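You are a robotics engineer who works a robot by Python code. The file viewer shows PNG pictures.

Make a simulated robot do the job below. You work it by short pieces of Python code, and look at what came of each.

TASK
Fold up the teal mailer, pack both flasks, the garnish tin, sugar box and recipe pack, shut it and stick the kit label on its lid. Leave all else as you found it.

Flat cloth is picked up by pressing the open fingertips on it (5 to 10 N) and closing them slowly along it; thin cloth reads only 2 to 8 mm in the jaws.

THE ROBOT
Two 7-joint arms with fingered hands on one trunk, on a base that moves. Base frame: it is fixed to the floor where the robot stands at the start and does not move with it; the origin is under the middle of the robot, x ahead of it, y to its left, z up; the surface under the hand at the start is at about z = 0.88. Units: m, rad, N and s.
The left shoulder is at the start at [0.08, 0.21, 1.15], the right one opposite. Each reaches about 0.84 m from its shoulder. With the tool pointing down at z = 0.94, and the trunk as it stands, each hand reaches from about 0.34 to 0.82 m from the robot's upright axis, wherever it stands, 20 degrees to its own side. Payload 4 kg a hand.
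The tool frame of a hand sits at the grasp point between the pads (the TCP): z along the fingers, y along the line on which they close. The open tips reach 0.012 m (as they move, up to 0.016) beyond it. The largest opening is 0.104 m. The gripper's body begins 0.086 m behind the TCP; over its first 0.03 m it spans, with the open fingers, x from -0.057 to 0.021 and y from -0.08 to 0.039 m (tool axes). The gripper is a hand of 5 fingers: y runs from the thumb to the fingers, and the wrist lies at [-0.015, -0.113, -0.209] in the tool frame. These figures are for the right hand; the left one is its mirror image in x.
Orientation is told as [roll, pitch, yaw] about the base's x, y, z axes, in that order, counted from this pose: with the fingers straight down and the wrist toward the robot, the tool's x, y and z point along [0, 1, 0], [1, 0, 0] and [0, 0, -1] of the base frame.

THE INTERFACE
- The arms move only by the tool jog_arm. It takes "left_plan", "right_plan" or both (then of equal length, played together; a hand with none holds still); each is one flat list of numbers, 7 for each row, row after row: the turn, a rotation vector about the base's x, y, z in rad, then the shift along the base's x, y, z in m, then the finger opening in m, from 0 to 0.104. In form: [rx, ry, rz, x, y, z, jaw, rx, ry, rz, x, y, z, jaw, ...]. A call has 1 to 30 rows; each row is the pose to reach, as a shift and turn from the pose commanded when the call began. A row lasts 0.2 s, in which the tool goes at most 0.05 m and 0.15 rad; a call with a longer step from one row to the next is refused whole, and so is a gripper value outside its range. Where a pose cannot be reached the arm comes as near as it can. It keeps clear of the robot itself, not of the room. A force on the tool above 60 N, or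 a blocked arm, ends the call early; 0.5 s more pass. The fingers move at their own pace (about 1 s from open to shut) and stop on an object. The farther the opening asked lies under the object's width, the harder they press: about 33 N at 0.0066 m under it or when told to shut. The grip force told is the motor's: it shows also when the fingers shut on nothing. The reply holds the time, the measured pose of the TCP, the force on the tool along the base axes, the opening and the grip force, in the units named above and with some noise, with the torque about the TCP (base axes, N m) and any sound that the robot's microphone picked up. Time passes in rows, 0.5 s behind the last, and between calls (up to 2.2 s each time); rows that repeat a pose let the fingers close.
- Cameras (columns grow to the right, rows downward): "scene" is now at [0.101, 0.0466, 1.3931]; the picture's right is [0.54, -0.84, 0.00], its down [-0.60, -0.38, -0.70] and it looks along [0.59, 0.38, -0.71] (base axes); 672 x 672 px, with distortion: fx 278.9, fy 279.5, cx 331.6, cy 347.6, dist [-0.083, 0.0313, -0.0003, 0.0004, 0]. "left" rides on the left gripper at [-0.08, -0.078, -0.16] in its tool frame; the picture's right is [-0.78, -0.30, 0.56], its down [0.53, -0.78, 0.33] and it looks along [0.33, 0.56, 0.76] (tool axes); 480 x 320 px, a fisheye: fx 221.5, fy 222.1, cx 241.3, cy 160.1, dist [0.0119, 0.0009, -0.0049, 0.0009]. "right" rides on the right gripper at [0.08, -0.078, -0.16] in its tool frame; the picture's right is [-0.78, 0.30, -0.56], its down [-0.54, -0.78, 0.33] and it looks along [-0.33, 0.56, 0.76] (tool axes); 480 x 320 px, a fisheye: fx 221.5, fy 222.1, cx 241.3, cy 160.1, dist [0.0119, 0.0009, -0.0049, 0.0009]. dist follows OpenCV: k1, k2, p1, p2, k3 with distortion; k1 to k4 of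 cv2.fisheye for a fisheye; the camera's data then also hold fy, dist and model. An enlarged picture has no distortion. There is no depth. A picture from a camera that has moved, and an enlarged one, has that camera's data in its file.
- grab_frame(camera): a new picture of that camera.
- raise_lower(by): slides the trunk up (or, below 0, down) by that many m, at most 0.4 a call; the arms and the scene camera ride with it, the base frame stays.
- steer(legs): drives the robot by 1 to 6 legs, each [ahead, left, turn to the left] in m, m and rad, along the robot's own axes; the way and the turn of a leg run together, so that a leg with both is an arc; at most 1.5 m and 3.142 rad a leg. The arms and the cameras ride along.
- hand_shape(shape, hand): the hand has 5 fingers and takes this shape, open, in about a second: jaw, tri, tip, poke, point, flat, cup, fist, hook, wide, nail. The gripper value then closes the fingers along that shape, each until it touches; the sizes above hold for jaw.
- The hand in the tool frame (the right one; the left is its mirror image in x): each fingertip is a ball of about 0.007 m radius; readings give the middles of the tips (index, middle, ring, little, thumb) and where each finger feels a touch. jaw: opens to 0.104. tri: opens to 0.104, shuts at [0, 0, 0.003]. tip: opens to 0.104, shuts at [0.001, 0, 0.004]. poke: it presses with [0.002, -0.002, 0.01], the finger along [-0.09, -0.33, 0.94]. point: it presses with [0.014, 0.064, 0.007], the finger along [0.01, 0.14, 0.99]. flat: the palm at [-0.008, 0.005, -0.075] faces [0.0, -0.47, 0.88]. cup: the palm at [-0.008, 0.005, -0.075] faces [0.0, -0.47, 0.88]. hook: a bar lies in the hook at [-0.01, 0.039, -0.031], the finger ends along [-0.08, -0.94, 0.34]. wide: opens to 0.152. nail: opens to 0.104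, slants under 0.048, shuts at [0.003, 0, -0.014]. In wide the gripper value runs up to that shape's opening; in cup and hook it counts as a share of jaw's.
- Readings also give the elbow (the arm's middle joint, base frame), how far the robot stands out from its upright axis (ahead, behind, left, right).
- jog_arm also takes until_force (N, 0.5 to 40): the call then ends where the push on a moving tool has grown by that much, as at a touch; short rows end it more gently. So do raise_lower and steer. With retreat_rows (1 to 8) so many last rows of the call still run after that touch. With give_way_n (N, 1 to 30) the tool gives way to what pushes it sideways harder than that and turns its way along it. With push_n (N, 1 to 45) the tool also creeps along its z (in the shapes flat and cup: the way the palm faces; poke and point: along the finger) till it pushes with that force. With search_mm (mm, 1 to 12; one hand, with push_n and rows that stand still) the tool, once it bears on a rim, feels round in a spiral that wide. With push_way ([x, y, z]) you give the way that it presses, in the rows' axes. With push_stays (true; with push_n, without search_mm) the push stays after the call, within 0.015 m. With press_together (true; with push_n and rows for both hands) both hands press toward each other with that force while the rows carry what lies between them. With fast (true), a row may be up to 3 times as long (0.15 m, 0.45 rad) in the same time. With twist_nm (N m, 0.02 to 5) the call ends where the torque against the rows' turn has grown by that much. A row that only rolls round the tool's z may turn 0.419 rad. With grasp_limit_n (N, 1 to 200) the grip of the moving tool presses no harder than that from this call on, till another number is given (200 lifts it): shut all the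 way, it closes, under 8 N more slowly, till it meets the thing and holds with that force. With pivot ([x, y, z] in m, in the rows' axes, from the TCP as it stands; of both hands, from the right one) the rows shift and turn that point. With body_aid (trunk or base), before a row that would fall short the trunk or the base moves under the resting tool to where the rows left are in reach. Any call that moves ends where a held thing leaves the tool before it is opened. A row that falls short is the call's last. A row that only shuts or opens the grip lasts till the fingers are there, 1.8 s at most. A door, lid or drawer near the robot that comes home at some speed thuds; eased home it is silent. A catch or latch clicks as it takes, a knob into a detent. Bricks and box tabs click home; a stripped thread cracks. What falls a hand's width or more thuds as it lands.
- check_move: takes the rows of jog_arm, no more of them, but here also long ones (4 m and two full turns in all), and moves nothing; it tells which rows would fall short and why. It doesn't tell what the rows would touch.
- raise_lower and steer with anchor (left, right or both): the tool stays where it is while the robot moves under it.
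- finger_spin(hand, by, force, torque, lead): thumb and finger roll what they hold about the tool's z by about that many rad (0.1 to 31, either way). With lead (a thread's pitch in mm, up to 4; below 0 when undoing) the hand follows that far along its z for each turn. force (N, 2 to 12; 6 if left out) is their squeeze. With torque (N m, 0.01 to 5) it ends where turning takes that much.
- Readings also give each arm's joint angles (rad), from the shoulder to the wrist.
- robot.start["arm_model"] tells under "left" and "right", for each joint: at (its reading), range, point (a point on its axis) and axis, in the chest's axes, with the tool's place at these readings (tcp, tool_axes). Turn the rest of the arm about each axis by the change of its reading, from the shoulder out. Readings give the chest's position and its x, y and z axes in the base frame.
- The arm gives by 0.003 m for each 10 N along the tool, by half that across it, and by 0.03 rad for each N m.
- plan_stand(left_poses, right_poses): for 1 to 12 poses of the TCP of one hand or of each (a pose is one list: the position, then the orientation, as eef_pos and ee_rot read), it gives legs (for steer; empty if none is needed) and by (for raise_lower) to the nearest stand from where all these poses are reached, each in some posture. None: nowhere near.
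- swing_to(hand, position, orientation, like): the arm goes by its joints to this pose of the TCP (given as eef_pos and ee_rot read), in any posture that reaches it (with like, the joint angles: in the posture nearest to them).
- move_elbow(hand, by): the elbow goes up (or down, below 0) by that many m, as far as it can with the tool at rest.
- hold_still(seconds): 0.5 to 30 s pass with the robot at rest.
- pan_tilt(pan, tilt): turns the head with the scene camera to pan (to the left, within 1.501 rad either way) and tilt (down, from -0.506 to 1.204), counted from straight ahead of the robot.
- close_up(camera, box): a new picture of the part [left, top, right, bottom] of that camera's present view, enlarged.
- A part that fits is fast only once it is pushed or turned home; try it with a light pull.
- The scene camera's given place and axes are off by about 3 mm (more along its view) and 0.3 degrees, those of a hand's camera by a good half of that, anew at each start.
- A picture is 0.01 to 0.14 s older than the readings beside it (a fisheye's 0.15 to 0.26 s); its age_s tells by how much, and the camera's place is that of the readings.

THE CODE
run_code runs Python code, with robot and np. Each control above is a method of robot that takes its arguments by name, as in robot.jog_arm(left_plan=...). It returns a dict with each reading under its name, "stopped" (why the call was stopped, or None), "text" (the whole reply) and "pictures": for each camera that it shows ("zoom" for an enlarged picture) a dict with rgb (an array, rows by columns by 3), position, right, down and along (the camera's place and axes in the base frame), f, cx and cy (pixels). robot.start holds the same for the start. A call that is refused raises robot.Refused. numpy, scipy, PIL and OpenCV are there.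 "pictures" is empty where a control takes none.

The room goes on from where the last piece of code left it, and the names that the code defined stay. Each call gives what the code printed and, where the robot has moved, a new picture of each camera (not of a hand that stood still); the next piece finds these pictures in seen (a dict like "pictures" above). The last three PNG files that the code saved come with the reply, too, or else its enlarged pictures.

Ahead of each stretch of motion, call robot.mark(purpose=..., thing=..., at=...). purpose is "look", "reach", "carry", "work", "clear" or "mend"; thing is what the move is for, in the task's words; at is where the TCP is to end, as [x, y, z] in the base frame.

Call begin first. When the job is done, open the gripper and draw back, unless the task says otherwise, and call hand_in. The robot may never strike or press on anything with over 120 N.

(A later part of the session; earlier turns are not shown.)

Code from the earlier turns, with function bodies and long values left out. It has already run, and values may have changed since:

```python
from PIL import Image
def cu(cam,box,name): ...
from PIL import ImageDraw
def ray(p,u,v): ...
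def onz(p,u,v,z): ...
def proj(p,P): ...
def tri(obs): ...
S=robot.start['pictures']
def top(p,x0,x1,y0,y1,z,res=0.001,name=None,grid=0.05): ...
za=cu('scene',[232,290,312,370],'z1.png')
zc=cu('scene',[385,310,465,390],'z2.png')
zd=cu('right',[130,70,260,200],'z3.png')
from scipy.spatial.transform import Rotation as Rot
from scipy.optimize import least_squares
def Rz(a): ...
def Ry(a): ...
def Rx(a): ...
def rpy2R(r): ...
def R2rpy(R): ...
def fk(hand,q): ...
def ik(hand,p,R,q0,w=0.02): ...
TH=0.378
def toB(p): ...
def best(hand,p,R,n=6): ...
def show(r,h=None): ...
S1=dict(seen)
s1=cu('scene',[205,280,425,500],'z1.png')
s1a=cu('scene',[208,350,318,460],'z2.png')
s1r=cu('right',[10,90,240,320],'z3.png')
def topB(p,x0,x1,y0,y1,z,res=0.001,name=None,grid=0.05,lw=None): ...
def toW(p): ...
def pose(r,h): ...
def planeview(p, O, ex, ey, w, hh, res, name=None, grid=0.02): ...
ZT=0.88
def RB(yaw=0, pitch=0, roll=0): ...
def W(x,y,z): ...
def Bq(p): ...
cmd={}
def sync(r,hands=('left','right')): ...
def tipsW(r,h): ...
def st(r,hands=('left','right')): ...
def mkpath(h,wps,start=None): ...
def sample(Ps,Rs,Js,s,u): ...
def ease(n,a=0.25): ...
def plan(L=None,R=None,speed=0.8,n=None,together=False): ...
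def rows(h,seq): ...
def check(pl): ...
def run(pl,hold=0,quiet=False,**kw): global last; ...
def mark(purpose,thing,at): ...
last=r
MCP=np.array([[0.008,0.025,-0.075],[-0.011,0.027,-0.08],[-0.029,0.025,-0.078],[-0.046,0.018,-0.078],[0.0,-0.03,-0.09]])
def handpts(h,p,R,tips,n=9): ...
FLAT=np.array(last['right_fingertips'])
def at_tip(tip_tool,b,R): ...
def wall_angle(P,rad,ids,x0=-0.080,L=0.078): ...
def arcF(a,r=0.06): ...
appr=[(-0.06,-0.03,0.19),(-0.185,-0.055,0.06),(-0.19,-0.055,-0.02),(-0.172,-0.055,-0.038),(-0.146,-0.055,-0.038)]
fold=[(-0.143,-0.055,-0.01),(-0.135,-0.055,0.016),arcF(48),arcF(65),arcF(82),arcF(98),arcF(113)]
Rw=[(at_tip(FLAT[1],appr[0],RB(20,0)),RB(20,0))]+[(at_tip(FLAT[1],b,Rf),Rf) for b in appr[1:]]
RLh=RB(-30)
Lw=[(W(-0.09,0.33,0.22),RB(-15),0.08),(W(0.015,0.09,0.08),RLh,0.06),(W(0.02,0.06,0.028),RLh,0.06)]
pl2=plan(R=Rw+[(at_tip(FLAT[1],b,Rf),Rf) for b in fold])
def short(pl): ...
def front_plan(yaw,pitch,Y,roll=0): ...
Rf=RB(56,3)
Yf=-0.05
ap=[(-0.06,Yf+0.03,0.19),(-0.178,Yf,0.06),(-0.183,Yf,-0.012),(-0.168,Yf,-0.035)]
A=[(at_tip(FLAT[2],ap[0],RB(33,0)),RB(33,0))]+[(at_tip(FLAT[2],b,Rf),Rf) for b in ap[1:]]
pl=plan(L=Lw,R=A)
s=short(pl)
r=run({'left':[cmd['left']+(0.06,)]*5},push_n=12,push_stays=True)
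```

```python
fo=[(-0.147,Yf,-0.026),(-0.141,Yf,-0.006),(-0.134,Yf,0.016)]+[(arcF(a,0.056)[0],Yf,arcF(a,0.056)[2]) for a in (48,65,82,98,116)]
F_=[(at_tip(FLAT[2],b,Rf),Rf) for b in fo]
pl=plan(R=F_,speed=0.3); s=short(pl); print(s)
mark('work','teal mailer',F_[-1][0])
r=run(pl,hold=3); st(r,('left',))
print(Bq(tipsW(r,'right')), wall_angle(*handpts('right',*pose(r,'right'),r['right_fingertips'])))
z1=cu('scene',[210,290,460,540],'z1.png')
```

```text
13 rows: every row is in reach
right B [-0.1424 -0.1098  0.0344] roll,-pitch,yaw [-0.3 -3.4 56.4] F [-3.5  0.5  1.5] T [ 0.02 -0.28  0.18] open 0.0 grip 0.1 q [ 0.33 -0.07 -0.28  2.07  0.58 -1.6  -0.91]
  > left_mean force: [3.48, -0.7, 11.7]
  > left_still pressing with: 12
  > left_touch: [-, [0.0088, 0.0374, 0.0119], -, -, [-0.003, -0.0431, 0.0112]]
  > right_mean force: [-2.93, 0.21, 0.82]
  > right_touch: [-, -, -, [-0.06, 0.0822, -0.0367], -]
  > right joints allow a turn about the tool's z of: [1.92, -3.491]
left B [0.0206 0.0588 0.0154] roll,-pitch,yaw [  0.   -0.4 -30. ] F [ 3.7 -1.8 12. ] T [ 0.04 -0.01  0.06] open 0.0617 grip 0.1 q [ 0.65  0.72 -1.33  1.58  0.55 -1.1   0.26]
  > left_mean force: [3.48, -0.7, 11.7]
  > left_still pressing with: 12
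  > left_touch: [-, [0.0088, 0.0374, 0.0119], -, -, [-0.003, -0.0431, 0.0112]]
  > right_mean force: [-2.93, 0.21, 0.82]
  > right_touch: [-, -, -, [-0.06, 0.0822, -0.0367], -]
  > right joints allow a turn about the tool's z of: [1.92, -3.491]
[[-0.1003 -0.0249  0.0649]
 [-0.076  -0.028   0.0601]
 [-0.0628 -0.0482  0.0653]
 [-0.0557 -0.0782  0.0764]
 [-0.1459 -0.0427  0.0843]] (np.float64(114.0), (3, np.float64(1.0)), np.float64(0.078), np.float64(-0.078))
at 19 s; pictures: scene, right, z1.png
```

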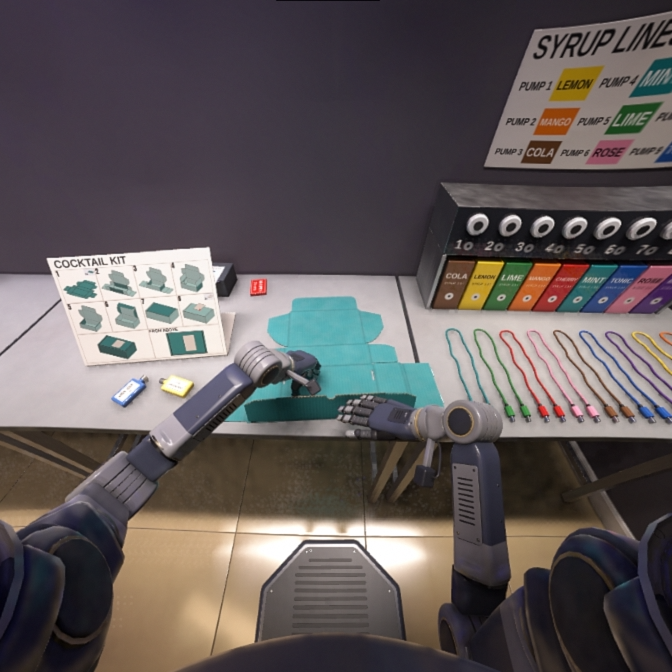

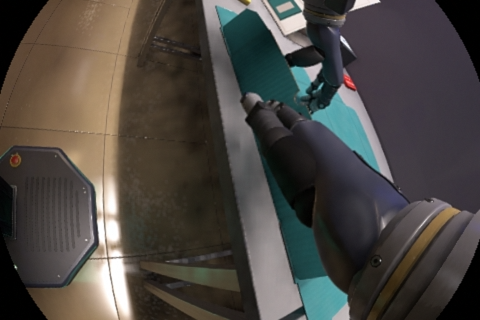

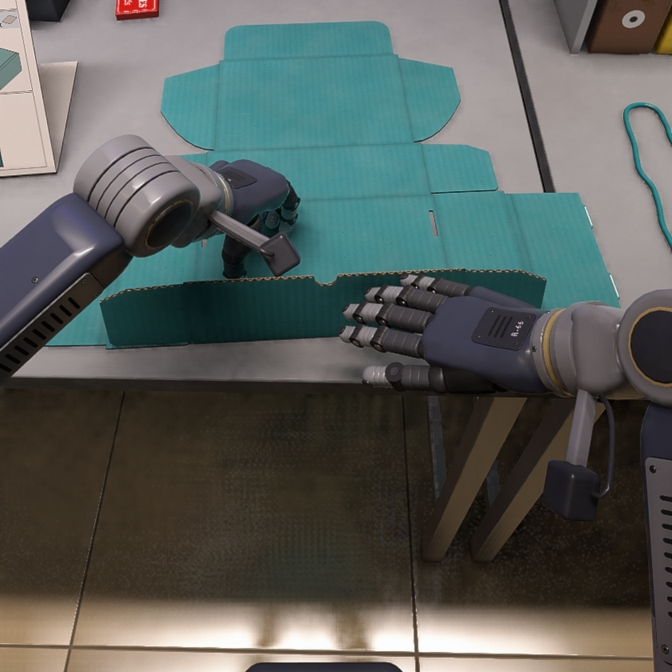

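```python
def T4(R=np.eye(3),t=(0,0,0)):
    M=np.eye(4);M[:3,:3]=R;M[:3,3]=t;return M
HX,HY=0.081,0.1275
def child(M,o,out,ang):
    # frame of a panel: x along 'out' (in the parent's plane), z the inner normal, folded up by ang
    out=np.array([out[0],out[1],0.]); return M@T4(np.stack([out,np.cross([0,0,1],out),[0,0,1]],1),(o[0],o[1],0))@T4(Ry(-np.radians(ang)))
M0=dict(x=0.001,y=0.001,yaw=0.,z=0.003,tilt=0.,f=0,b=0,lid=0,tuck=0,eFL=0,eFR=0,eBL=0,eBR=0,sL=0,sR=0,iL=0,iR=0,wL=0,wR=0)
EAR=[(0,0.003),(0.073,0.003),(0.077,0.007),(0.077,0.060),(0.052,0.073),(0,0.076)]
WING=[(0,0.001),(0.018,0.005),(0.036,0.018),(0.053,0.04),(0.069,0.068),(0.069,0.127),(0,0.151)]
def panels(m):
    B=T4(Rz(np.radians(m['yaw']))@Ry(-np.radians(m['tilt'])),(m['x'],m['y'],m['z'])); o={}
    rect=lambda L,w0,w1=None:[(0,w0),(L,w1 or w0),(L,-(w1 or w0)),(0,-w0)]
    o['base']=(B,[(HX,HY),(HX,-HY),(-HX,-HY),(-HX,HY)])
    F=child(B,(-HX,0),(-1,0),m['f']); o['f']=(F,rect(0.078,0.1255))
    K=child(B,(HX,0),(1,0),m['b']); o['b']=(K,rect(0.079,0.1255))
    for nm,M,s in (('eFL',F,-1),('eFR',F,1),('eBL',K,1),('eBR',K,-1)):
        o[nm]=(child(M,(0,s*0.1255),(0,s),m[nm]),[(u,-s*v) for u,v in EAR])
    for nm,s in (('L',1),('R',-1)):
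        Sd=child(B,(0,s*HY),(0,s),m['s'+nm]); o['s'+nm]=(Sd,rect(0.080,0.083))
        Sp=child(Sd,(0.080,0),(1,0),m['i'+nm]/2); I=child(Sp,(0.007,0),(1,0),m['i'+nm]/2); o['i'+nm]=(I,rect(0.0755,0.079,0.076))
    Ld=child(K,(0.079,0),(1,0),m['lid']); o['lid']=(Ld,rect(0.158,0.117))
    o['tuck']=(child(Ld,(0.158,0),(1,0),m['tuck']),[(0,0.112),(0.055,0.112),(0.066,0.107),(0.071,0.095),(0.071,-0.095),(0.066,-0.107),(0.055,-0.112),(0,-0.112)])
    for nm,s in (('wL',1),('wR',-1)):
        o[nm]=(child(Ld,(0,s*0.117),(0,s),m[nm]),[(u,-s*v) for u,v in WING])
    return o
def ppt(o,name,uv,n=0):
    M,poly=o[name]
    if isinstance(uv,int): uv=poly[uv]
    return (M@[uv[0],uv[1],n,1])[:3]
def WB(P): return toW(np.array(P)+[0,0,ZT])
def overlay(p,m,name,extra=None,scale=1.5,only=None):
    I=Image.fromarray(p['rgb']); I=I.resize((int(I.width*scale),int(I.height*scale)),Image.BICUBIC); d=ImageDraw.Draw(I); o=panels(m)
    for k,(M,poly) in o.items():
        if only and k not in only: continue
        Q=np.array([ppt(o,k,i) for i in list(range(len(poly)))+[0]])
        Q=np.concatenate([np.linspace(Q[i],Q[i+1],8) for i in range(len(Q)-1)])
        uv=(proj(p,WB(Q))+0.5)*scale-0.5
        for a,b in zip(uv[:-1],uv[1:]):
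            if max(abs(a).max(),abs(b).max())<3000: d.line([tuple(a),tuple(b)],fill=(255,60,60),width=1)
    if extra is not None:
        for u,v in (proj(p,WB(extra))+0.5)*scale-0.5: d.ellipse([u-3,v-3,u+3,v+3],outline='yellow')
    I.save(name)
def fit(m,free,obs):
    def f(x):
        mm=dict(m); mm.update(zip(free,x)); o=panels(mm)
        return np.concatenate([proj(p,WB(ppt(o,k,i)))[0]-uv for p,k,i,uv in obs])
    s=least_squares(f,[m[k] for k in free],x_scale=[0.002 if k in 'xyz' else 1 for k in free])
    mm=dict(m); mm.update({k:round(float(v),4) for k,v in zip(free,s.x)}); print({k:mm[k] for k in free},'res',s.fun.round(1)); return mm
m=fit(M0,['x','y','yaw'],[(z1,'iR',1,(579,193)),(z1,'eBR',1,(497,190)),(z1,'lid',1,(219,59)),(z1,'lid',2,(399,57)),(z1,'base',1,(431,195))])
m['f']=100
m=fit(m,['f'],[(z1,'eFL',3,(101,300)),(z1,'eFR',3,(546,279)),(z1,'eFR',4,(521,270))])
overlay(z1,m,'o1.png')
```

```text
{'x': 0.007, 'y': 0.0011, 'yaw': 2.3024} res [-0.1  0.2 -1.5  0.8  1.4  1.2 -1.  -2.7  1.3  0.5]
{'f': 105.2784} res [-4.5 -0.7 -1.4  0.6 -1.6  0.1]
at 19 s; pictures: o1.png
```

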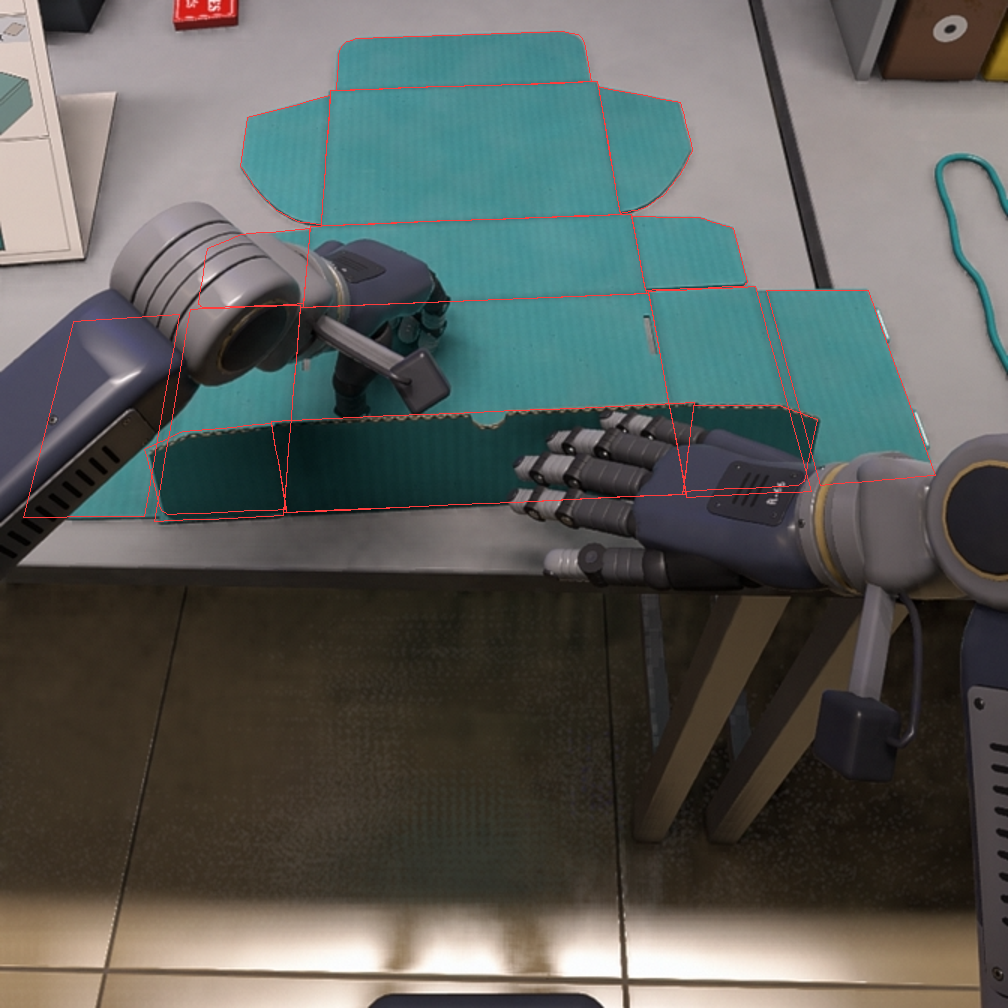

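```python
def arcF2(a,r=0.052):
    a=np.radians(a); return (-0.080-r*np.cos(a)-0.0085*np.sin(a),Yf,0.0015+r*np.sin(a)-0.0085*np.cos(a))
r=run(plan(R=[(at_tip(FLAT[2],arcF2(92,0.054),Rf),Rf)],n=4),hold=4)
print(Bq(tipsW(r,'right')))
z1=cu('scene',[230,330,430,530],'z1.png')
```

```text
right B [-0.1652 -0.1099  0.0316] roll,-pitch,yaw [ 0.1 -3.1 56. ] F [-2.4 -0.4 -1.2] T [-0.02 -0.    0.06] open 0.0 grip 0.1 q [ 0.34 -0.16 -0.26  2.14  0.56 -1.6  -0.94]
  > left_mean force: [1.71, 0.1, 11.81]
  > left_still pressing with: 12
  > left_touch: [[-0.0102, 0.0385, 0.0114], [0.0094, 0.0348, 0.0124], -, -, [-0.0034, -0.043, 0.0125]]
  > right_mean force: [-1.46, -1.03, 0.31]
  > right_touch: [-, -, -, [-0.0588, 0.0835, -0.0356], -]
  > right joints allow a turn about the tool's z of: [3.491, -3.665]
[[-0.1222 -0.0253  0.0618]
 [-0.098  -0.0286  0.0567]
 [-0.0849 -0.0489  0.0618]
 [-0.0785 -0.0791  0.074 ]
 [-0.1678 -0.0428  0.0815]]
at 21 s; pictures: scene, right, z1.png
```

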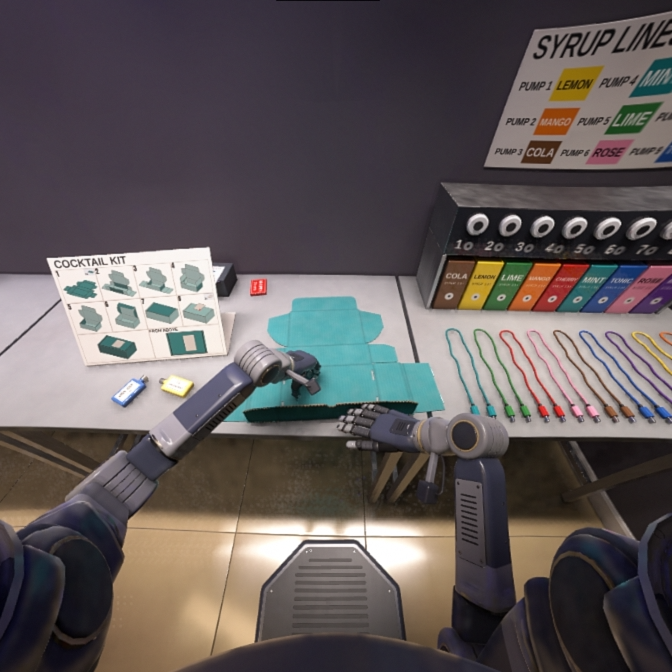

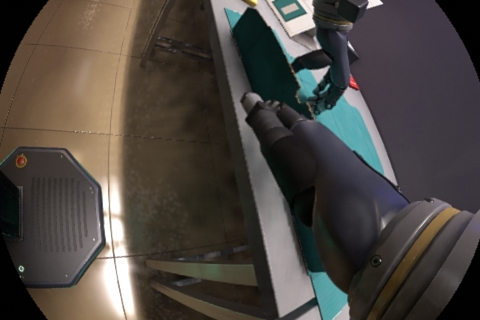

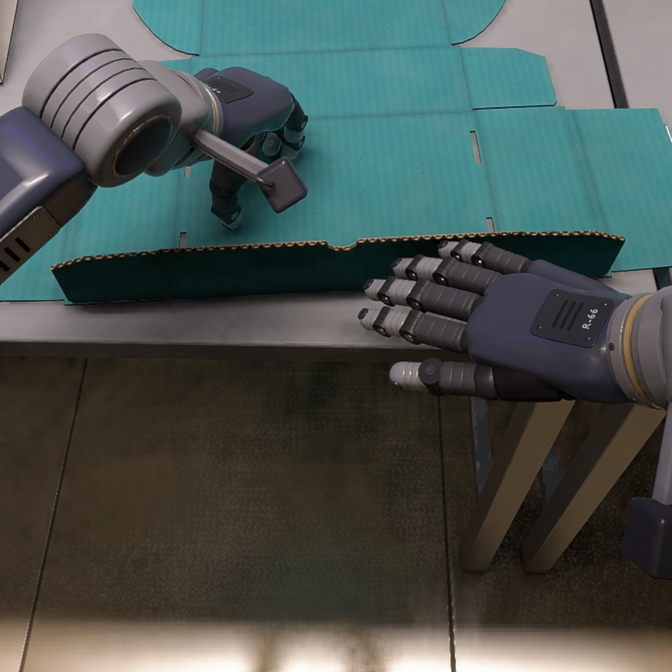

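```python
m=fit(m,['x','y','yaw'],[(z1,'iR',1,(659,109)),(z1,'eBR',1,(553,105)),(z1,'lid',0,(201,56)),(z1,'lid',3,(452,47)),(z1,'base',1,(473,110))])
m=fit(m,['f'],[(z1,'eFL',3,(52,266)),(z1,'eFR',3,(625,239)),(z1,'eFR',4,(591,233)),(z1,'eFL',4,(88,256))])
```

```text
{'x': 0.0074, 'y': 0.0007, 'yaw': 2.3522} res [-0.2 -0.4  0.9  0.7 -1.2 -1.  -1.1 -1.5  1.5  1.6]
{'f': 86.704} res [-4.7 -0.7 -1.7  0.1  1.5 -0.8 -8.7 -0.6]
at 21 s; pictures: none, as the robot has not moved
```

```python
def arcF3(a,Y,r=0.056):
    a=np.radians(a); x0=m['x']-HX-Y*np.radians(m['yaw']); return (x0-r*np.cos(a)-0.0095*np.sin(a),Y,0.003+r*np.sin(a)-0.0095*np.cos(a))
F_=[(at_tip(FLAT[2],arcF3(a,Y),Rf),Rf) for a,Y in ((100,-0.045),(115,-0.04),(129,-0.04))]
mark('work','teal mailer',F_[-1][0])
r=run(plan(R=F_,speed=0.3),hold=4)
print(Bq(tipsW(r,'right')))
z1=cu('scene',[230,330,430,530],'z1.png')
```

```text
right B [-0.123  -0.0986  0.0291] roll,-pitch,yaw [-0.1 -3.4 56.3] F [-3.7 -1.3  1.8] T [ 0.06 -0.2   0.18] open 0.0 grip 0.1 q [ 0.3  -0.   -0.31  2.    0.57 -1.56 -0.86]
  > left_mean force: [-0.79, 0.88, 12.19]
  > left_still pressing with: 12
  > left_touch: [[-0.0091, 0.0405, 0.0117], [0.0089, 0.0358, 0.012], -, -, [-0.0037, -0.0416, 0.0123]]
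  > right_mean force: [-2.29, -2.05, 1.1]
  > right_touch: [-, -, [-0.0358, 0.1051, -0.0224], -, -]
  > right joints allow a turn about the tool's z of: [1.92, -3.316]
[[-0.0807 -0.0137  0.0597]
 [-0.0565 -0.0169  0.0547]
 [-0.0431 -0.0362  0.0588]
 [-0.0366 -0.0683  0.0693]
 [-0.1263 -0.0316  0.0791]]
at 23 s; pictures: scene, right, z1.png
```

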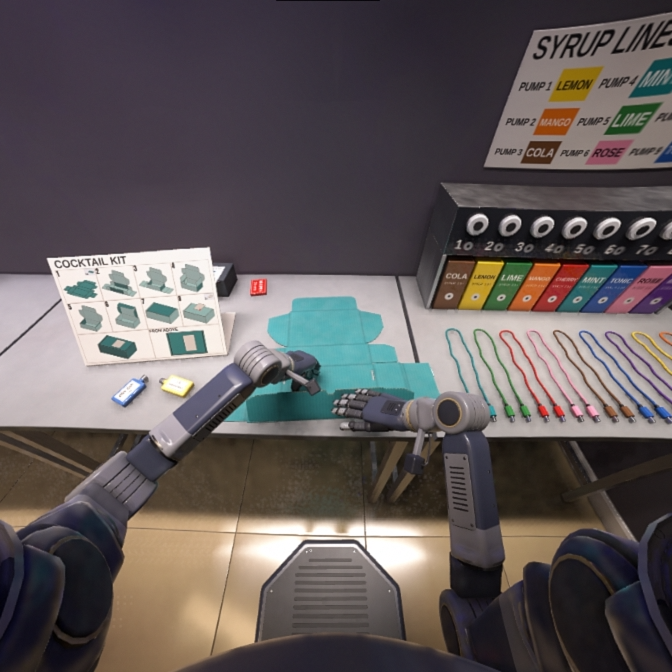

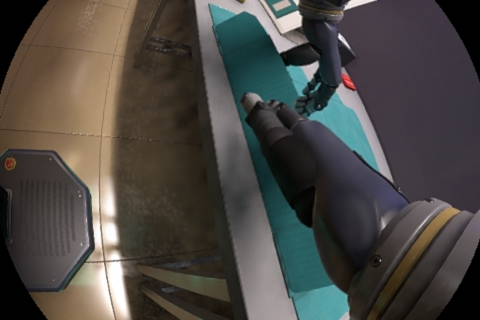

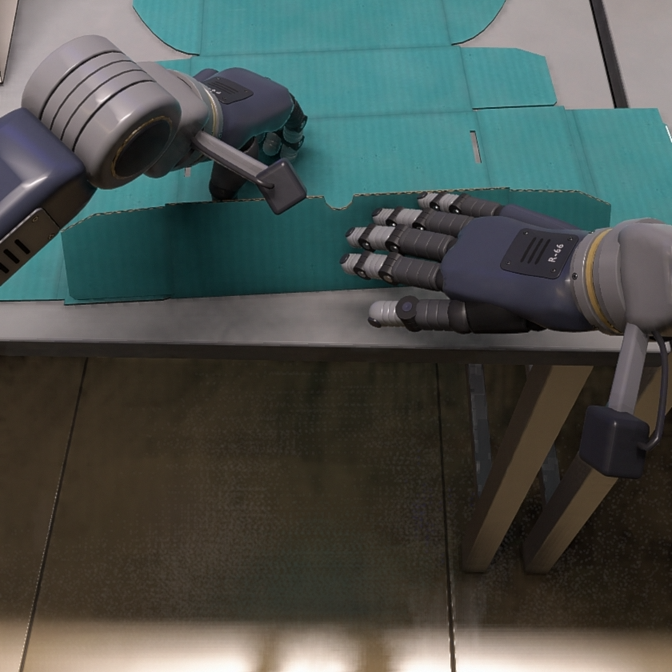

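```python
m=fit(m,['f'],[(z1,'eFL',3,(62,232)),(z1,'eFR',3,(610,204)),(z1,'eFR',4,(578,193)),(z1,'f',1,(165,204)),(z1,'f',2,(510,189))])
Rs=RB(70,5)
wp=[(at_tip(FLAT[2],(-0.075,-0.05,0.068),Rf),Rf),(at_tip(FLAT[2],(-0.112,-0.08,0.09),Rf),Rf),(at_tip(FLAT[2],(-0.10,-0.16,0.13),Rs),Rs)]
pl=plan(R=wp,speed=0.5); print(short(pl))
mark('clear','teal mailer',wp[-1][0])
r=run(pl)
z1=cu('scene',[230,330,430,530],'z1.png')
```

```text
{'f': 194.6227} res [  21.2    9.6  -27.6   15.3  -29.7   16.5  319.9    4.1 -328.2   32.4]
10 rows: every row is in reach
right B [-0.1607 -0.2366  0.104 ] roll,-pitch,yaw [-0.1 -5.1 70. ] F [ 0.1 -0.2 -0.6] T [-0.03 -0.01  0.02] open 0.0 grip 0.0 q [ 1.61  0.68 -1.34  2.    1.43 -1.66 -0.96]
  > left_still pressing with: 12
  > left_touch: [[-0.009, 0.0382, 0.0124], [0.0088, 0.0366, 0.0106], -, -, [-0.0038, -0.038, 0.0111]]
  > right joints allow a turn about the tool's z of: [2.269, -0.698]
at 29 s; pictures: scene, right, left, z1.png
```

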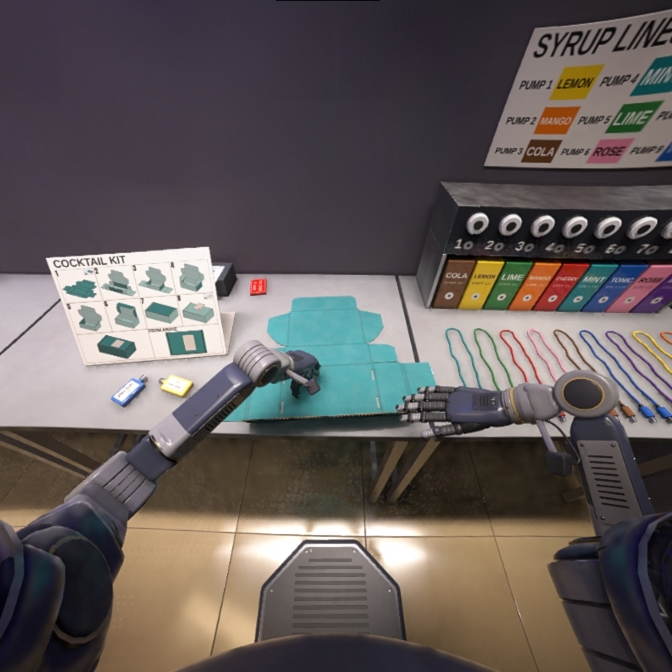

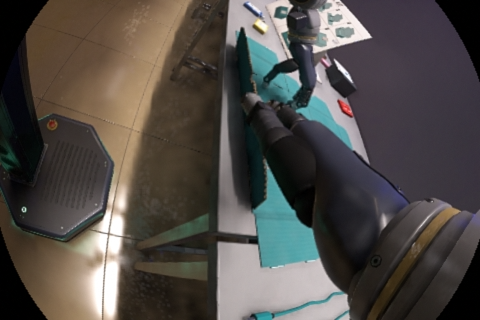

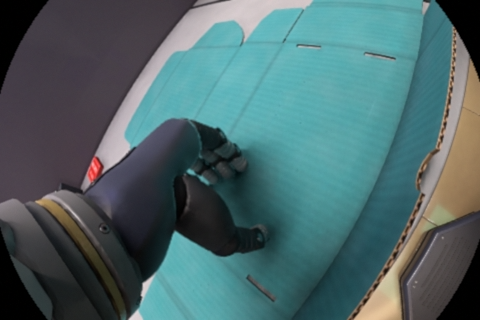

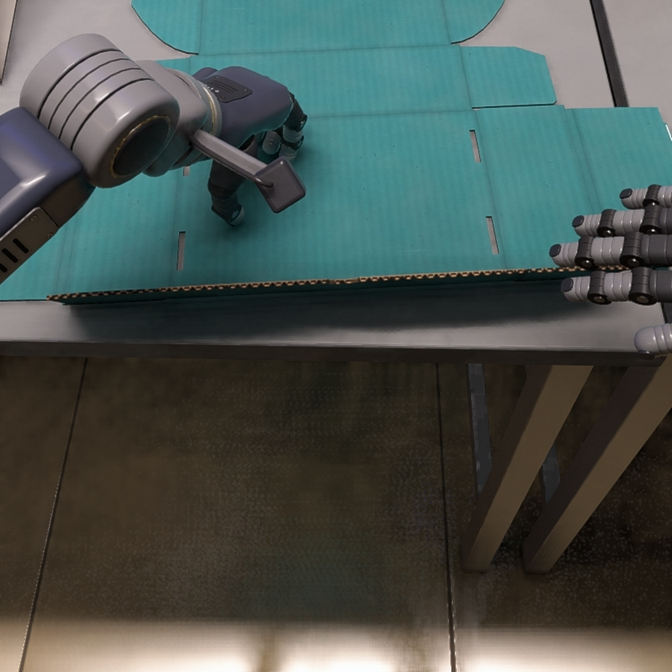

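```python
m['f']=70
m=fit(m,['x','y','yaw'],[(z1,'iR',1,(657,107)),(z1,'eBR',1,(553,103)),(z1,'lid',0,(200,55)),(z1,'lid',3,(451,46)),(z1,'base',1,(472,109))])
m=fit(m,['f'],[(z1,'eFL',3,(47,297)),(z1,'eFL',4,(85,293)),(z1,'f',(0.078,0),(343,280))])
overlay(z1,m,'o1.png')
zl=cu('left',[260,0,480,320],'z2.png')
overlay(seen['left'],m,'o2.png',scale=2)
r=robot.hold_still(seconds=0.5) if False else None
```

```text
{'x': 0.0076, 'y': 0.0009, 'yaw': 2.5058} res [ 1.  -0.3  0.1  1.  -1.7 -0.8 -1.2 -2.   1.6  1.1]
{'f': 66.1768} res [ -4.2  -0.8 -10.3   0.4  -3.3  -0.2]
at 29 s; pictures: o1.png, z2.png, o2.png
```

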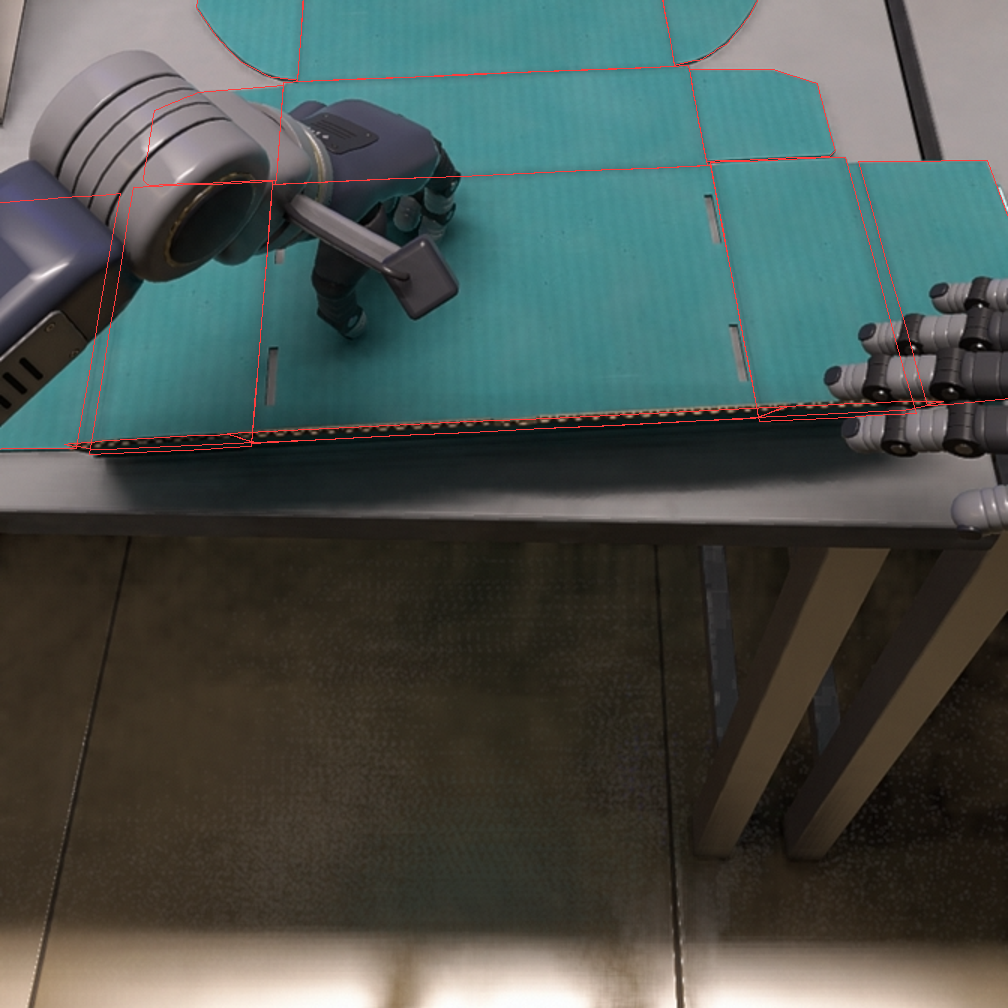

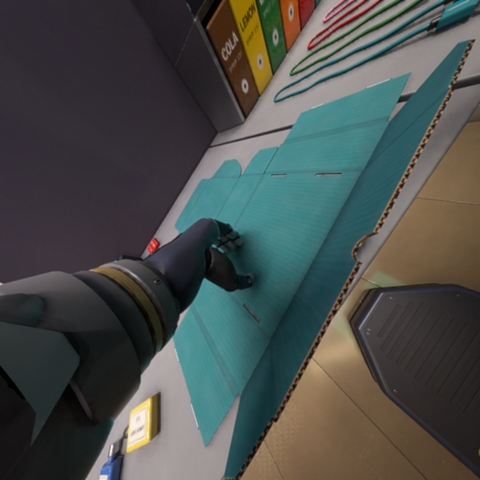

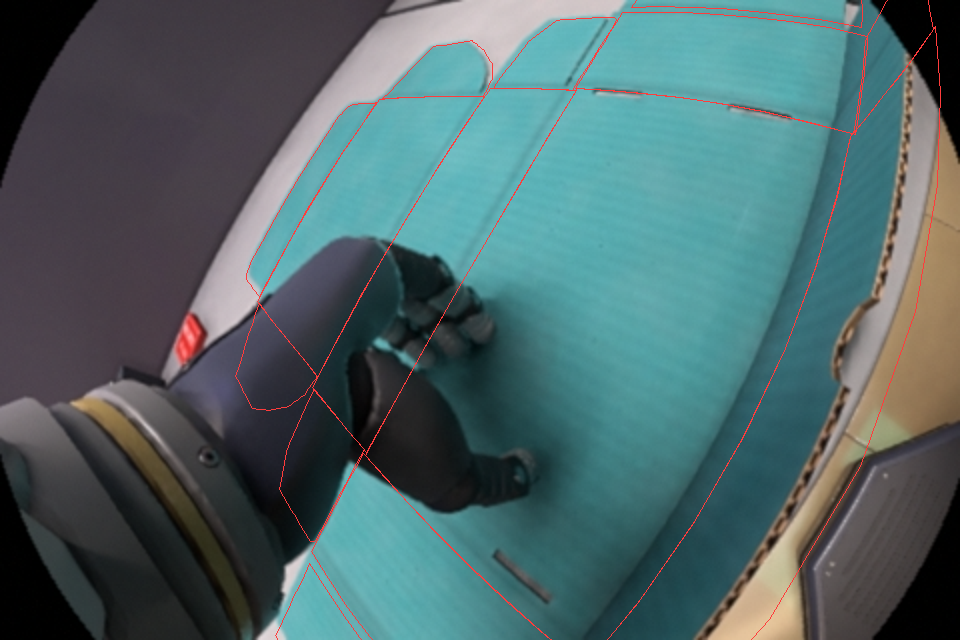

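```python
mm=dict(m); mm['f']=120
mm=fit(mm,['f'],[(z1,'eFL',3,(62,232)),(z1,'eFR',3,(610,204)),(z1,'f',2,(165,204)),(z1,'f',1,(510,189))])
zs_now=z1
c1=cu('scene',[385,375,455,445],'z1.png')
c2=cu('left',[200,0,440,150],'z2.png')
c3=cu('left',[200,200,330,320],'z3.png')
tR=Bq(tipsW(last,'right')); print(tR, proj(c1,WB(tR)).round(1))
tL=Bq(tipsW(last,'left')); print(tL, proj(c3,WB(tL)).round(1), proj(zs_now,WB(tL)).round(1))
```

```text
{'f': 117.9145} res [-6.6 -1.5 -0.2  0.5 -4.8 -0.4 -2.9 -1.3]
[[-0.14   -0.1451  0.1374]
 [-0.1154 -0.1425  0.1331]
 [-0.0967 -0.1585  0.1364]
 [-0.0843 -0.188   0.1464]
 [-0.1802 -0.1737  0.1556]] [[179.  385.8]
 [142.3 291. ]
 [203.2 207.1]
 [336.1 132.8]
 [384.5 531.2]]
[[ 0.0488  0.0354  0.0108]
 [ 0.0581  0.0507  0.0119]
 [ 0.0681  0.0628  0.0152]
 [ 0.0769  0.0771  0.0266]
 [-0.0078  0.0762  0.0121]] [[148.4 -97.6]
 [105.7 -72.1]
 [ 64.2 -58. ]
 [  6.2 -43.2]
 [200.5 115.2]] [[291.2 148.7]
 [273.4 139.1]
 [259.3 127.3]
 [241.9 111. ]
 [237.8 206.4]]
at 29 s; pictures: z1.png, z2.png, z3.png
```

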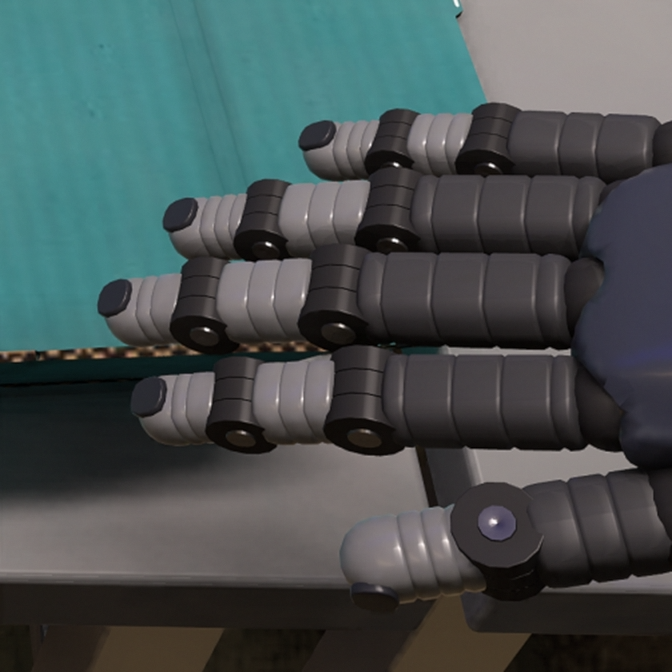

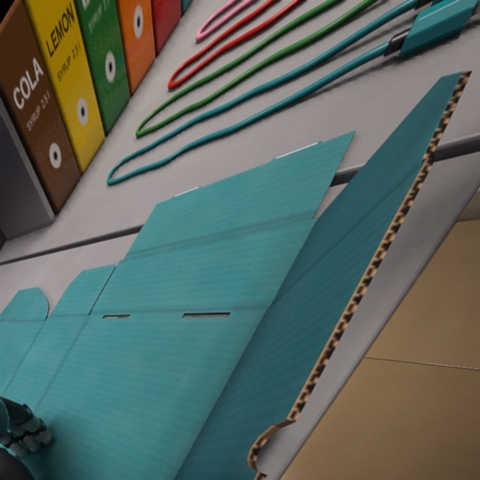

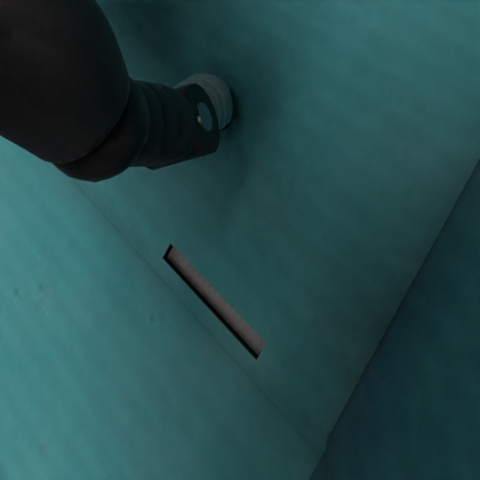

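```python
def camR(p): return np.stack([p['right'],p['down'],p['along']],1)
CAL={'scene':np.zeros(6),'left':np.zeros(6),'right':np.zeros(6)}
def corr(p,cam,ref=None,cal=None):
    c=(cal or CAL)[cam]; Rm=camR(ref if ref is not None else p); q=dict(p)
    dR=Rot.from_rotvec(Rm@c[3:]).as_matrix(); q['position']=np.array(p['position'])+Rm@c[:3]
    for k in ('right','down','along'): q[k]=dR@np.array(p[k])
    return q
print(camR(c2)-camR(seen['left']))
SL=seen['left']
obs0=[(za,'scene',None,'iL',1,(223,112)),(za,'scene',None,'iL',2,(55,387)),(za,'scene',None,'sL',1,(443,126)),(za,'scene',None,'sL',2,(289,434)),(za,'scene',None,'f',2,(467,650)),
 (zc,'scene',None,'iR',2,(627,466)),(zc,'scene',None,'sR',2,(345,445)),(zc,'scene',None,'sR',1,(318,95)),
 (zd,'right',S['right'],'iR',2,(361,426)),(zd,'right',S['right'],'sR',2,(194,414)),(zd,'right',S['right'],'sR',1,(227,106)),(zd,'right',S['right'],'iR',1,(364,170)),
 (s1a,'scene',None,'iL',1,(122,122)),(s1a,'scene',None,'iL',2,(37,421)),(s1a,'scene',None,'sL',1,(301,108)),(s1a,'scene',None,'sL',2,(234,433)),(s1a,'scene',None,'f',2,(414,619)),
 (s1,'scene',None,'f',1,(551,513)),(s1,'scene',None,'lid',1,(275,99)),
 (s1r,'right',S1['right'],'iL',2,(92,181)),(s1r,'right',S1['right'],'iL',1,(194,91)),(s1r,'right',S1['right'],'sL',2,(163,205)),(s1r,'right',S1['right'],'sL',1,(246,111)),(s1r,'right',S1['right'],'f',2,(181,290))]
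o=panels(M0)
for k in ('iL','iR','sL','sR','f'): print(k,[ppt(o,k,i)[:2].round(3).tolist() for i in range(4)])
```

```text
[[0. 0. 0.]
 [0. 0. 0.]
 [0. 0. 0.]]
iL [[-0.078, 0.216], [-0.075, 0.291], [0.077, 0.291], [0.08, 0.216]]
iR [[0.08, -0.214], [0.077, -0.289], [-0.075, -0.289], [-0.078, -0.214]]
sL [[-0.082, 0.128], [-0.082, 0.209], [0.084, 0.209], [0.084, 0.128]]
sR [[0.084, -0.126], [0.084, -0.207], [-0.082, -0.207], [-0.082, -0.126]]
f [[-0.08, -0.124], [-0.158, -0.124], [-0.158, 0.126], [-0.08, 0.126]]
at 29 s; pictures: none, as the robot has not moved
```

```python
obs0=[(p,c,k,(3-i if k in('iL','sL') else i),uv) for p,c,_,k,i,uv in obs0]
obs1=[(zs_now,'scene','iR',1,(657,107)),(zs_now,'scene','eBR',1,(553,103)),(zs_now,'scene','lid',0,(200,55)),(zs_now,'scene','lid',3,(451,46)),(zs_now,'scene','base',1,(472,109)),
 (zs_now,'scene','base',(-0.058,0.1225),(180,271)),(zs_now,'scene','base',(-0.026,0.1225),(183,232)),(zs_now,'scene','base',(-0.058,-0.122),(495,254)),(zs_now,'scene','base',(-0.026,-0.122),(490,216)),
 (c3,'left','base',(-0.058,0.1225),(262,351)),(c3,'left','base',(-0.026,0.1225),(167,251)),(c2,'left','base',(-0.058,-0.122),(229,314)),(c2,'left','base',(-0.026,-0.122),(183,314)),
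 (c2,'left','iR',2,(354,131)),(c2,'left','iR',1,(157,204)),(c2,'left','sR',1,(119,262))]
tipobs=[(c1,'scene',tR[i],uv) for i,uv in enumerate([(165,413),(133,313),(194,230),(330,151),(381,557)])]+[(c3,'left',tL[4],(205,102))]
def res(x):
    cal={'scene':x[0:6],'left':x[6:12],'right':x[12:18]}
    ma=dict(M0,x=x[18],y=x[19],yaw=x[20],z=x[24]); mb=dict(M0,x=x[21],y=x[22],yaw=x[23],z=x[24]); out=[]
    def e(p,c,P,uv,sig):
        q=corr(p,c,cal=cal); Pw=WB(P); d=np.linalg.norm(Pw-q['position']); 
        v=ray(q,*uv)[0]; w=(Pw-q['position']); return np.cross(v,w)/sig
    for ob,mm_ in ((obs0,ma),(obs1,mb)):
        o=panels(mm_)
        for p,c,k,i,uv in ob: out.append(e(p,c,ppt(o,k,i),uv,0.0015))
    for p,c,P,uv in tipobs: out.append(e(p,c,P,uv,0.0015))
    sg=np.r_[[0.003,0.003,0.005],[0.005]*3,[0.002,0.002,0.003],[0.003]*3,[0.002,0.002,0.003],[0.003]*3]
    out.append(x[:18]/sg); out.append([(x[24]-0.0035)/0.0007])
    return np.concatenate(out)
x0=np.r_[np.zeros(18),0.001,0.001,0,0.008,0.001,2.5,0.0035]
s=least_squares(res,x0,x_scale=np.r_[[0.002]*20,1,0.002,0.002,1,0.001]); x=s.x
print(x[:6],x[6:12],x[12:18],x[18:],sep='\n'); print(np.linalg.norm(s.fun[:-19].reshape(-1,3),axis=1).round(1))
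```

```text
[ 0.0006 -0.0028  0.0013  0.0029  0.0023 -0.0027]
[-0.0005  0.0018 -0.0049  0.0007  0.0004  0.0007]
[ 0.0018 -0.001  -0.0011  0.0015 -0.0001  0.0012]
[ 0.008  -0.0014  0.6453  0.0128 -0.0038  3.0988  0.003 ]
[0.2 0.3 0.2 0.2 0.4 0.5 0.4 0.1 0.3 0.6 0.8 0.2 0.2 0.5 0.3 0.2 0.6 0.7 0.5 0.7 1.6 1.6 1.6 1.1 0.6 0.6 1.  1.  1.7 1.1 0.4 1.5 0.5 0.3 1.  0.8 0.9 0.6 0.5
 1.4 0.8 0.2 0.1 0.8 0.7 0.8]
at 29 s; pictures: none, as the robot has not moved
```

```python
CAL={'scene':x[0:6].copy(),'left':x[6:12].copy(),'right':x[12:18].copy()}
def cu(cam,box,name):
    r=robot.close_up(camera=cam,box=box); p=r['pictures']['zoom']
    if name: Image.fromarray(p['rgb']).save(name)
    return corr(p,cam)
def pic(cam): return corr(seen[cam],cam)
m=dict(M0,x=0.0128,y=-0.0038,yaw=3.1,z=0.003,f=66)
for p,uv in [(za,(0,464)),(za,(260,510)),(zc,(345,568)),(s1a,(0,503)),(zs_now,(10,340)),(zs_now,(300,345)),(zs_now,(600,349))]:
    print(Bq(onz(corr(p,'scene'),*uv,0.8805)))
FT=np.array([0,0.78,0.63]);FT/=np.linalg.norm(FT); NT=np.array([0,-FT[2],FT[1]])
def paddle(yaw,slope,n):
    y,s_=np.radians([yaw,slope]); f=np.array([np.cos(y)*np.cos(s_),np.sin(y)*np.cos(s_),-np.sin(s_)])
    n=np.array(n,float); n=n-f*(n@f); n/=np.linalg.norm(n)
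    return Rz(TH)@np.stack([np.cross(f,n),f,n],1)@np.stack([[1,0,0],FT,NT],0)
def en(a): a=np.radians(a); return np.array([-np.sin(a),0,np.cos(a)])
def er(a): a=np.radians(a); return np.array([np.cos(a),0,np.sin(a)])
XB=0.0
def lidpt(a,rad,Y): return np.array([XB,Y,0.003])+rad*er(a)-0.0095*en(a)
def pw(b,R,k=1): return (at_tip(FLAT[k],b,R),R)
pre=[pw((-0.02,-0.23,0.14),paddle(62,35,en(110))),pw((0.06,-0.24,0.09),paddle(55,28,en(50))),pw((0.11,-0.225,0.02),paddle(52,23,en(0)))]
slide=[pw((0.135,-0.16,0.016),paddle(62,22,en(0))),pw((0.15,-0.095,0.016),paddle(72,22,en(0)))]
turn=[pw(lidpt(a,rad,-0.092),paddle(yw,sl,en(a))) for a,rad,yw,sl in [(22,0.145,76,14),(45,0.13,80,14),(70,0.10,84,20),(95,0.075,85,28),(120,0.066,82,32),(150,0.066,75,35)]]
def chest_ik(h,wps,q=None):
    cp=np.array(last['chest position']); cR=np.array(last['chest axes']).T
    q=np.array(last[h+'_joint angles']) if q is None else q
    for w in wps:
        q,e1,e2=ik(h,cR.T@(w[0]-cp),cR.T@w[1],q,0.003); pts=fk(h,q)[2]@cR.T+cp
        print(q.round(2),round(e1,3),round(e2,3),'elbow',Bq(pts[3]).round(2),'wrist',Bq(pts[5]).round(2))
chest_ik('right',pre+slide+turn)
print(short(plan(R=pre))); print(short(plan(R=pre+slide+turn)))
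```

```text
[-0.1051  0.2913  0.0005]
[-0.1083  0.2037  0.0005]
[-0.1188 -0.2077  0.0005]
[-0.1052  0.293   0.0005]
[-0.1067  0.2331  0.0005]
[-0.1122  0.0223  0.0005]
[-0.117  -0.1947  0.0005]
[ 1.37  0.91 -1.16  1.6   1.71 -1.68 -0.04] 0.0 0.0 elbow [-0.4  -0.45  0.2 ] wrist [-0.12 -0.44  0.31]
[ 1.24  0.8  -1.14  1.3   1.9  -1.42  0.79] 0.0 0.0 elbow [-0.38 -0.42  0.17] wrist [-0.08 -0.46  0.22]
[ 1.09  0.69 -1.11  1.03  2.08 -1.1   1.48] 0.0 0.0 elbow [-0.36 -0.39  0.15] wrist [-0.06 -0.44  0.12]
[ 0.79  0.8  -1.04  0.78  2.2  -1.19  1.36] 0.0 0.0 elbow [-0.29 -0.38  0.17] wrist [ 0.   -0.4   0.11]
[ 0.49  0.93 -0.98  0.46  2.29 -1.32  1.25] 0.0 0.0 elbow [-0.23 -0.34  0.2 ] wrist [ 0.06 -0.35  0.11]
[ 0.41  0.99 -0.92  0.27  2.34 -1.6   0.78] 0.0 0.0 elbow [-0.21 -0.33  0.21] wrist [ 0.07 -0.37  0.11]
[ 0.59  0.93 -0.97  0.62  2.22 -1.64  0.55] 0.0 0.0 elbow [-0.24 -0.36  0.2 ] wrist [ 0.06 -0.37  0.15]
[ 0.76  0.88 -1.06  0.95  2.03 -1.67  0.28] 0.0 0.0 elbow [-0.27 -0.38  0.19] wrist [ 0.03 -0.37  0.19]
[ 0.89  0.85 -1.15  1.2   1.83 -1.66  0.02] 0.0 0.0 elbow [-0.3  -0.4   0.18] wrist [-0.01 -0.35  0.21]
[ 1.03  0.79 -1.24  1.41  1.65 -1.6  -0.23] 0.0 0.0 elbow [-0.33 -0.4   0.17] wrist [-0.05 -0.34  0.22]
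[ 1.25  0.69 -1.41  1.65  1.41 -1.48 -0.56] 0.0 0.0 elbow [-0.39 -0.4   0.15] wrist [-0.1  -0.32  0.22]
34 rows: right hand would fall short: row 27, 28, 29, 30 (row 27: joint 7 at its end (1 is at the shoulder); short by 0.004 m and 1.169 rad; another posture of the arm reaches the last pose; with body_aid the robot looks for a place from w
64 rows: right hand would fall short: row 16, 17, 18, 19, 20, 21 (row 16: joint 7 at its end (1 is at the shoulder); short by 0.008 m and 1.187 rad; another posture of the arm reaches the last pose; with body_aid the robot looks for a plac
at 29 s; pictures: scene
```

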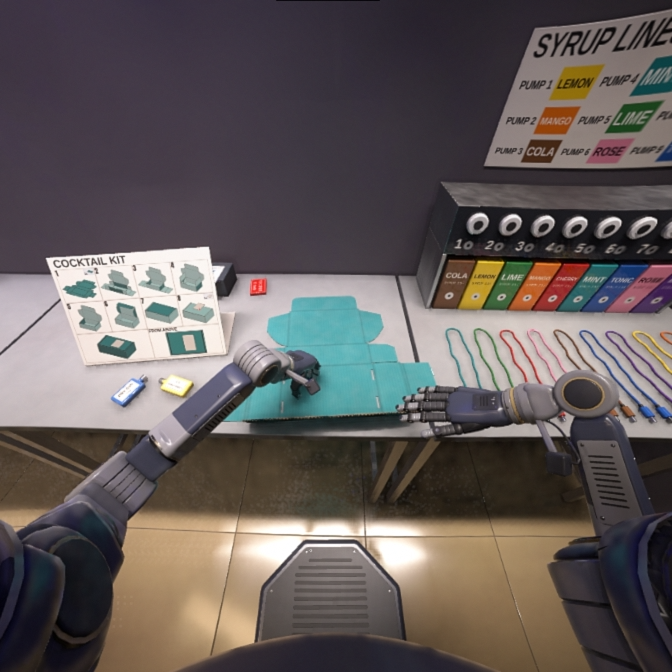

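```python
print(check(plan(R=pre))['text'][:0])
for yaw,sl in [(52,23),(62,25),(72,25),(62,35)]:
  for a in (60,40,20,0):
    pr=[pw((-0.02,-0.23,0.14),paddle(70,35,en(110))),pw((0.06,-0.24,0.09),paddle(yaw,30,en(max(a,60)))),pw((0.10,-0.225,0.03),paddle(yaw,sl,en(a)))]
    print(yaw,sl,a,short(plan(R=pr))[:170])
```

```text
34 rows: right hand would fall short: row 27, 28, 29, 30 (row 27: joint 7 at its end (1 is at the shoulder); short by 0.004 m and 1.169 rad; another posture of the arm reaches the last pose; with body_aid the robot looks for a place from which the rows are in reach)
right fingertips at the last pose, as now bent (base frame): [[0.807, 0.128, 0.905], [0.787, 0.143, 0.898], [0.764, 0.142, 0.903], [0.737, 0.128, 0.917], [0.823, 0.083, 0.929]]

52 23 60 23 rows: every row is in reach
52 23 40 27 rows: every row is in reach
52 23 20 31 rows: every row is in reach
52 23 0 34 rows: right hand would fall short: row 27, 28, 29, 30 (row 27: joint 7 at its end (1 is at the shoulder); short by 0.003 m and 1.169 rad; another posture of the arm re
62 25 60 22 rows: every row is in reach
62 25 40 25 rows: every row is in reach
62 25 20 29 rows: every row is in reach
62 25 0 33 rows: right hand would fall short: row 29, 30 (row 29: joint 4 at its end (1 is at the shoulder); short by 0.006 m and 5.306 rad; another posture of the arm reaches th
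72 25 60 22 rows: every row is in reach
72 25 40 24 rows: every row is in reach
72 25 20 28 rows: every row is in reach
72 25 0 32 rows: every row is in reach
62 35 60 22 rows: every row is in reach
62 35 40 24 rows: every row is in reach
62 35 20 29 rows: every row is in reach
62 35 0 33 rows: right hand would fall short: row 29, 30 (row 29: joint 7 at its end (1 is at the shoulder); short by 0.001 m and 1.187 rad; another posture of the arm reaches th
at 29 s; pictures: scene
```

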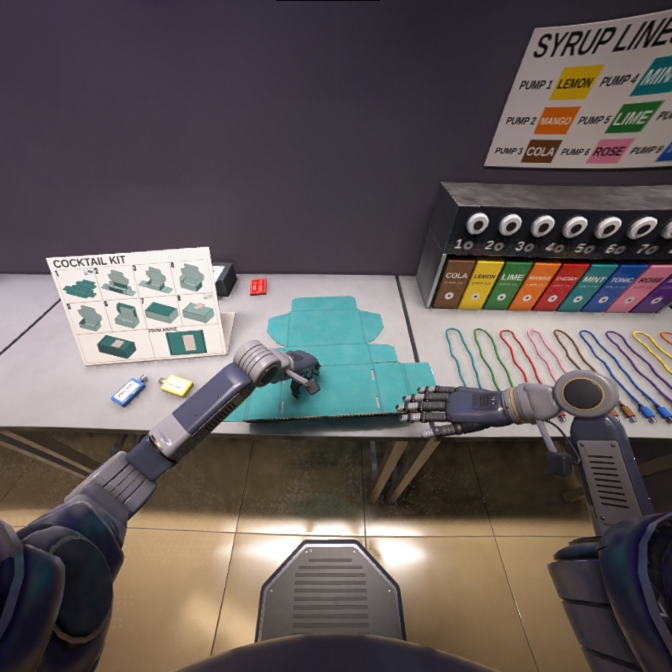

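```python
def rows(h,seq):
    p0,R0_=cmd[h]; o=[]; prev=np.zeros(3)
    for p,R,j in seq:
        v=Rot.from_matrix(R@R0_.T).as_rotvec(); n=np.linalg.norm(v)
        if n>1e-6:
            v2=v*(n-2*np.pi)/n
            if np.linalg.norm(v2-prev)<np.linalg.norm(v-prev): v=v2
        prev=v; o+=list(v)+list(p-p0)+[float(j)]
    return [float(x) for x in o]
def BM(m): return panels(m)['base'][0]
def loc(m,p): return (BM(m)@np.r_[p,1])[:3]
def Lpose(m,p,R,j=None):
    # pose given in the mailer's own frame (z from the top of the board)
    return (WB(loc(m,p)), Rz(TH)@BM(m)[:3,:3]@Rz(-TH)@R, j)
RLs=RB(-15)
pL=cmd['left'][0]
Lw=[(pL+[0,0,0.02],RLh,0.066),Lpose(m,(0.0,0.17,0.05),RB(-22),0.09),Lpose(m,(-0.008,0.252,0.035),RLs,0.10),Lpose(m,(-0.008,0.255,0.02),RLs,0.10)]
pre=[pw((-0.02,-0.24,0.14),paddle(62,35,en(110))),pw((0.06,-0.25,0.09),paddle(55,28,en(50))),pw((0.11,-0.24,0.03),paddle(52,23,en(0)))]
pl=plan(L=Lw,R=pre,speed=0.95); s=short(pl); print(s)
print(short(plan(R=pre+slide+turn)))
m2=dict(m,x=-0.083,y=-0.004,yaw=-1.4)
def tilted(m,t,piv=-0.03):
    # turn the blank about the table's edge (at local x=piv, under the board)
    q=loc(dict(m,tilt=0),(piv,0,-0.003)); mt=dict(m,tilt=t); d=q-loc(mt,(piv,0,-0.003))
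    return dict(mt,x=mt['x']+d[0],y=mt['y']+d[1],z=mt['z']+d[2])
print(short(plan(L=Lw+[Lpose(m2,(-0.008,0.255,0.011),RLs),Lpose(tilted(m2,22),(-0.008,0.255,0.011),RLs)])))
```

```text
29 rows: every row is in reach
65 rows: every row is in reach
14 rows: every row is in reach
at 29 s; pictures: scene
```

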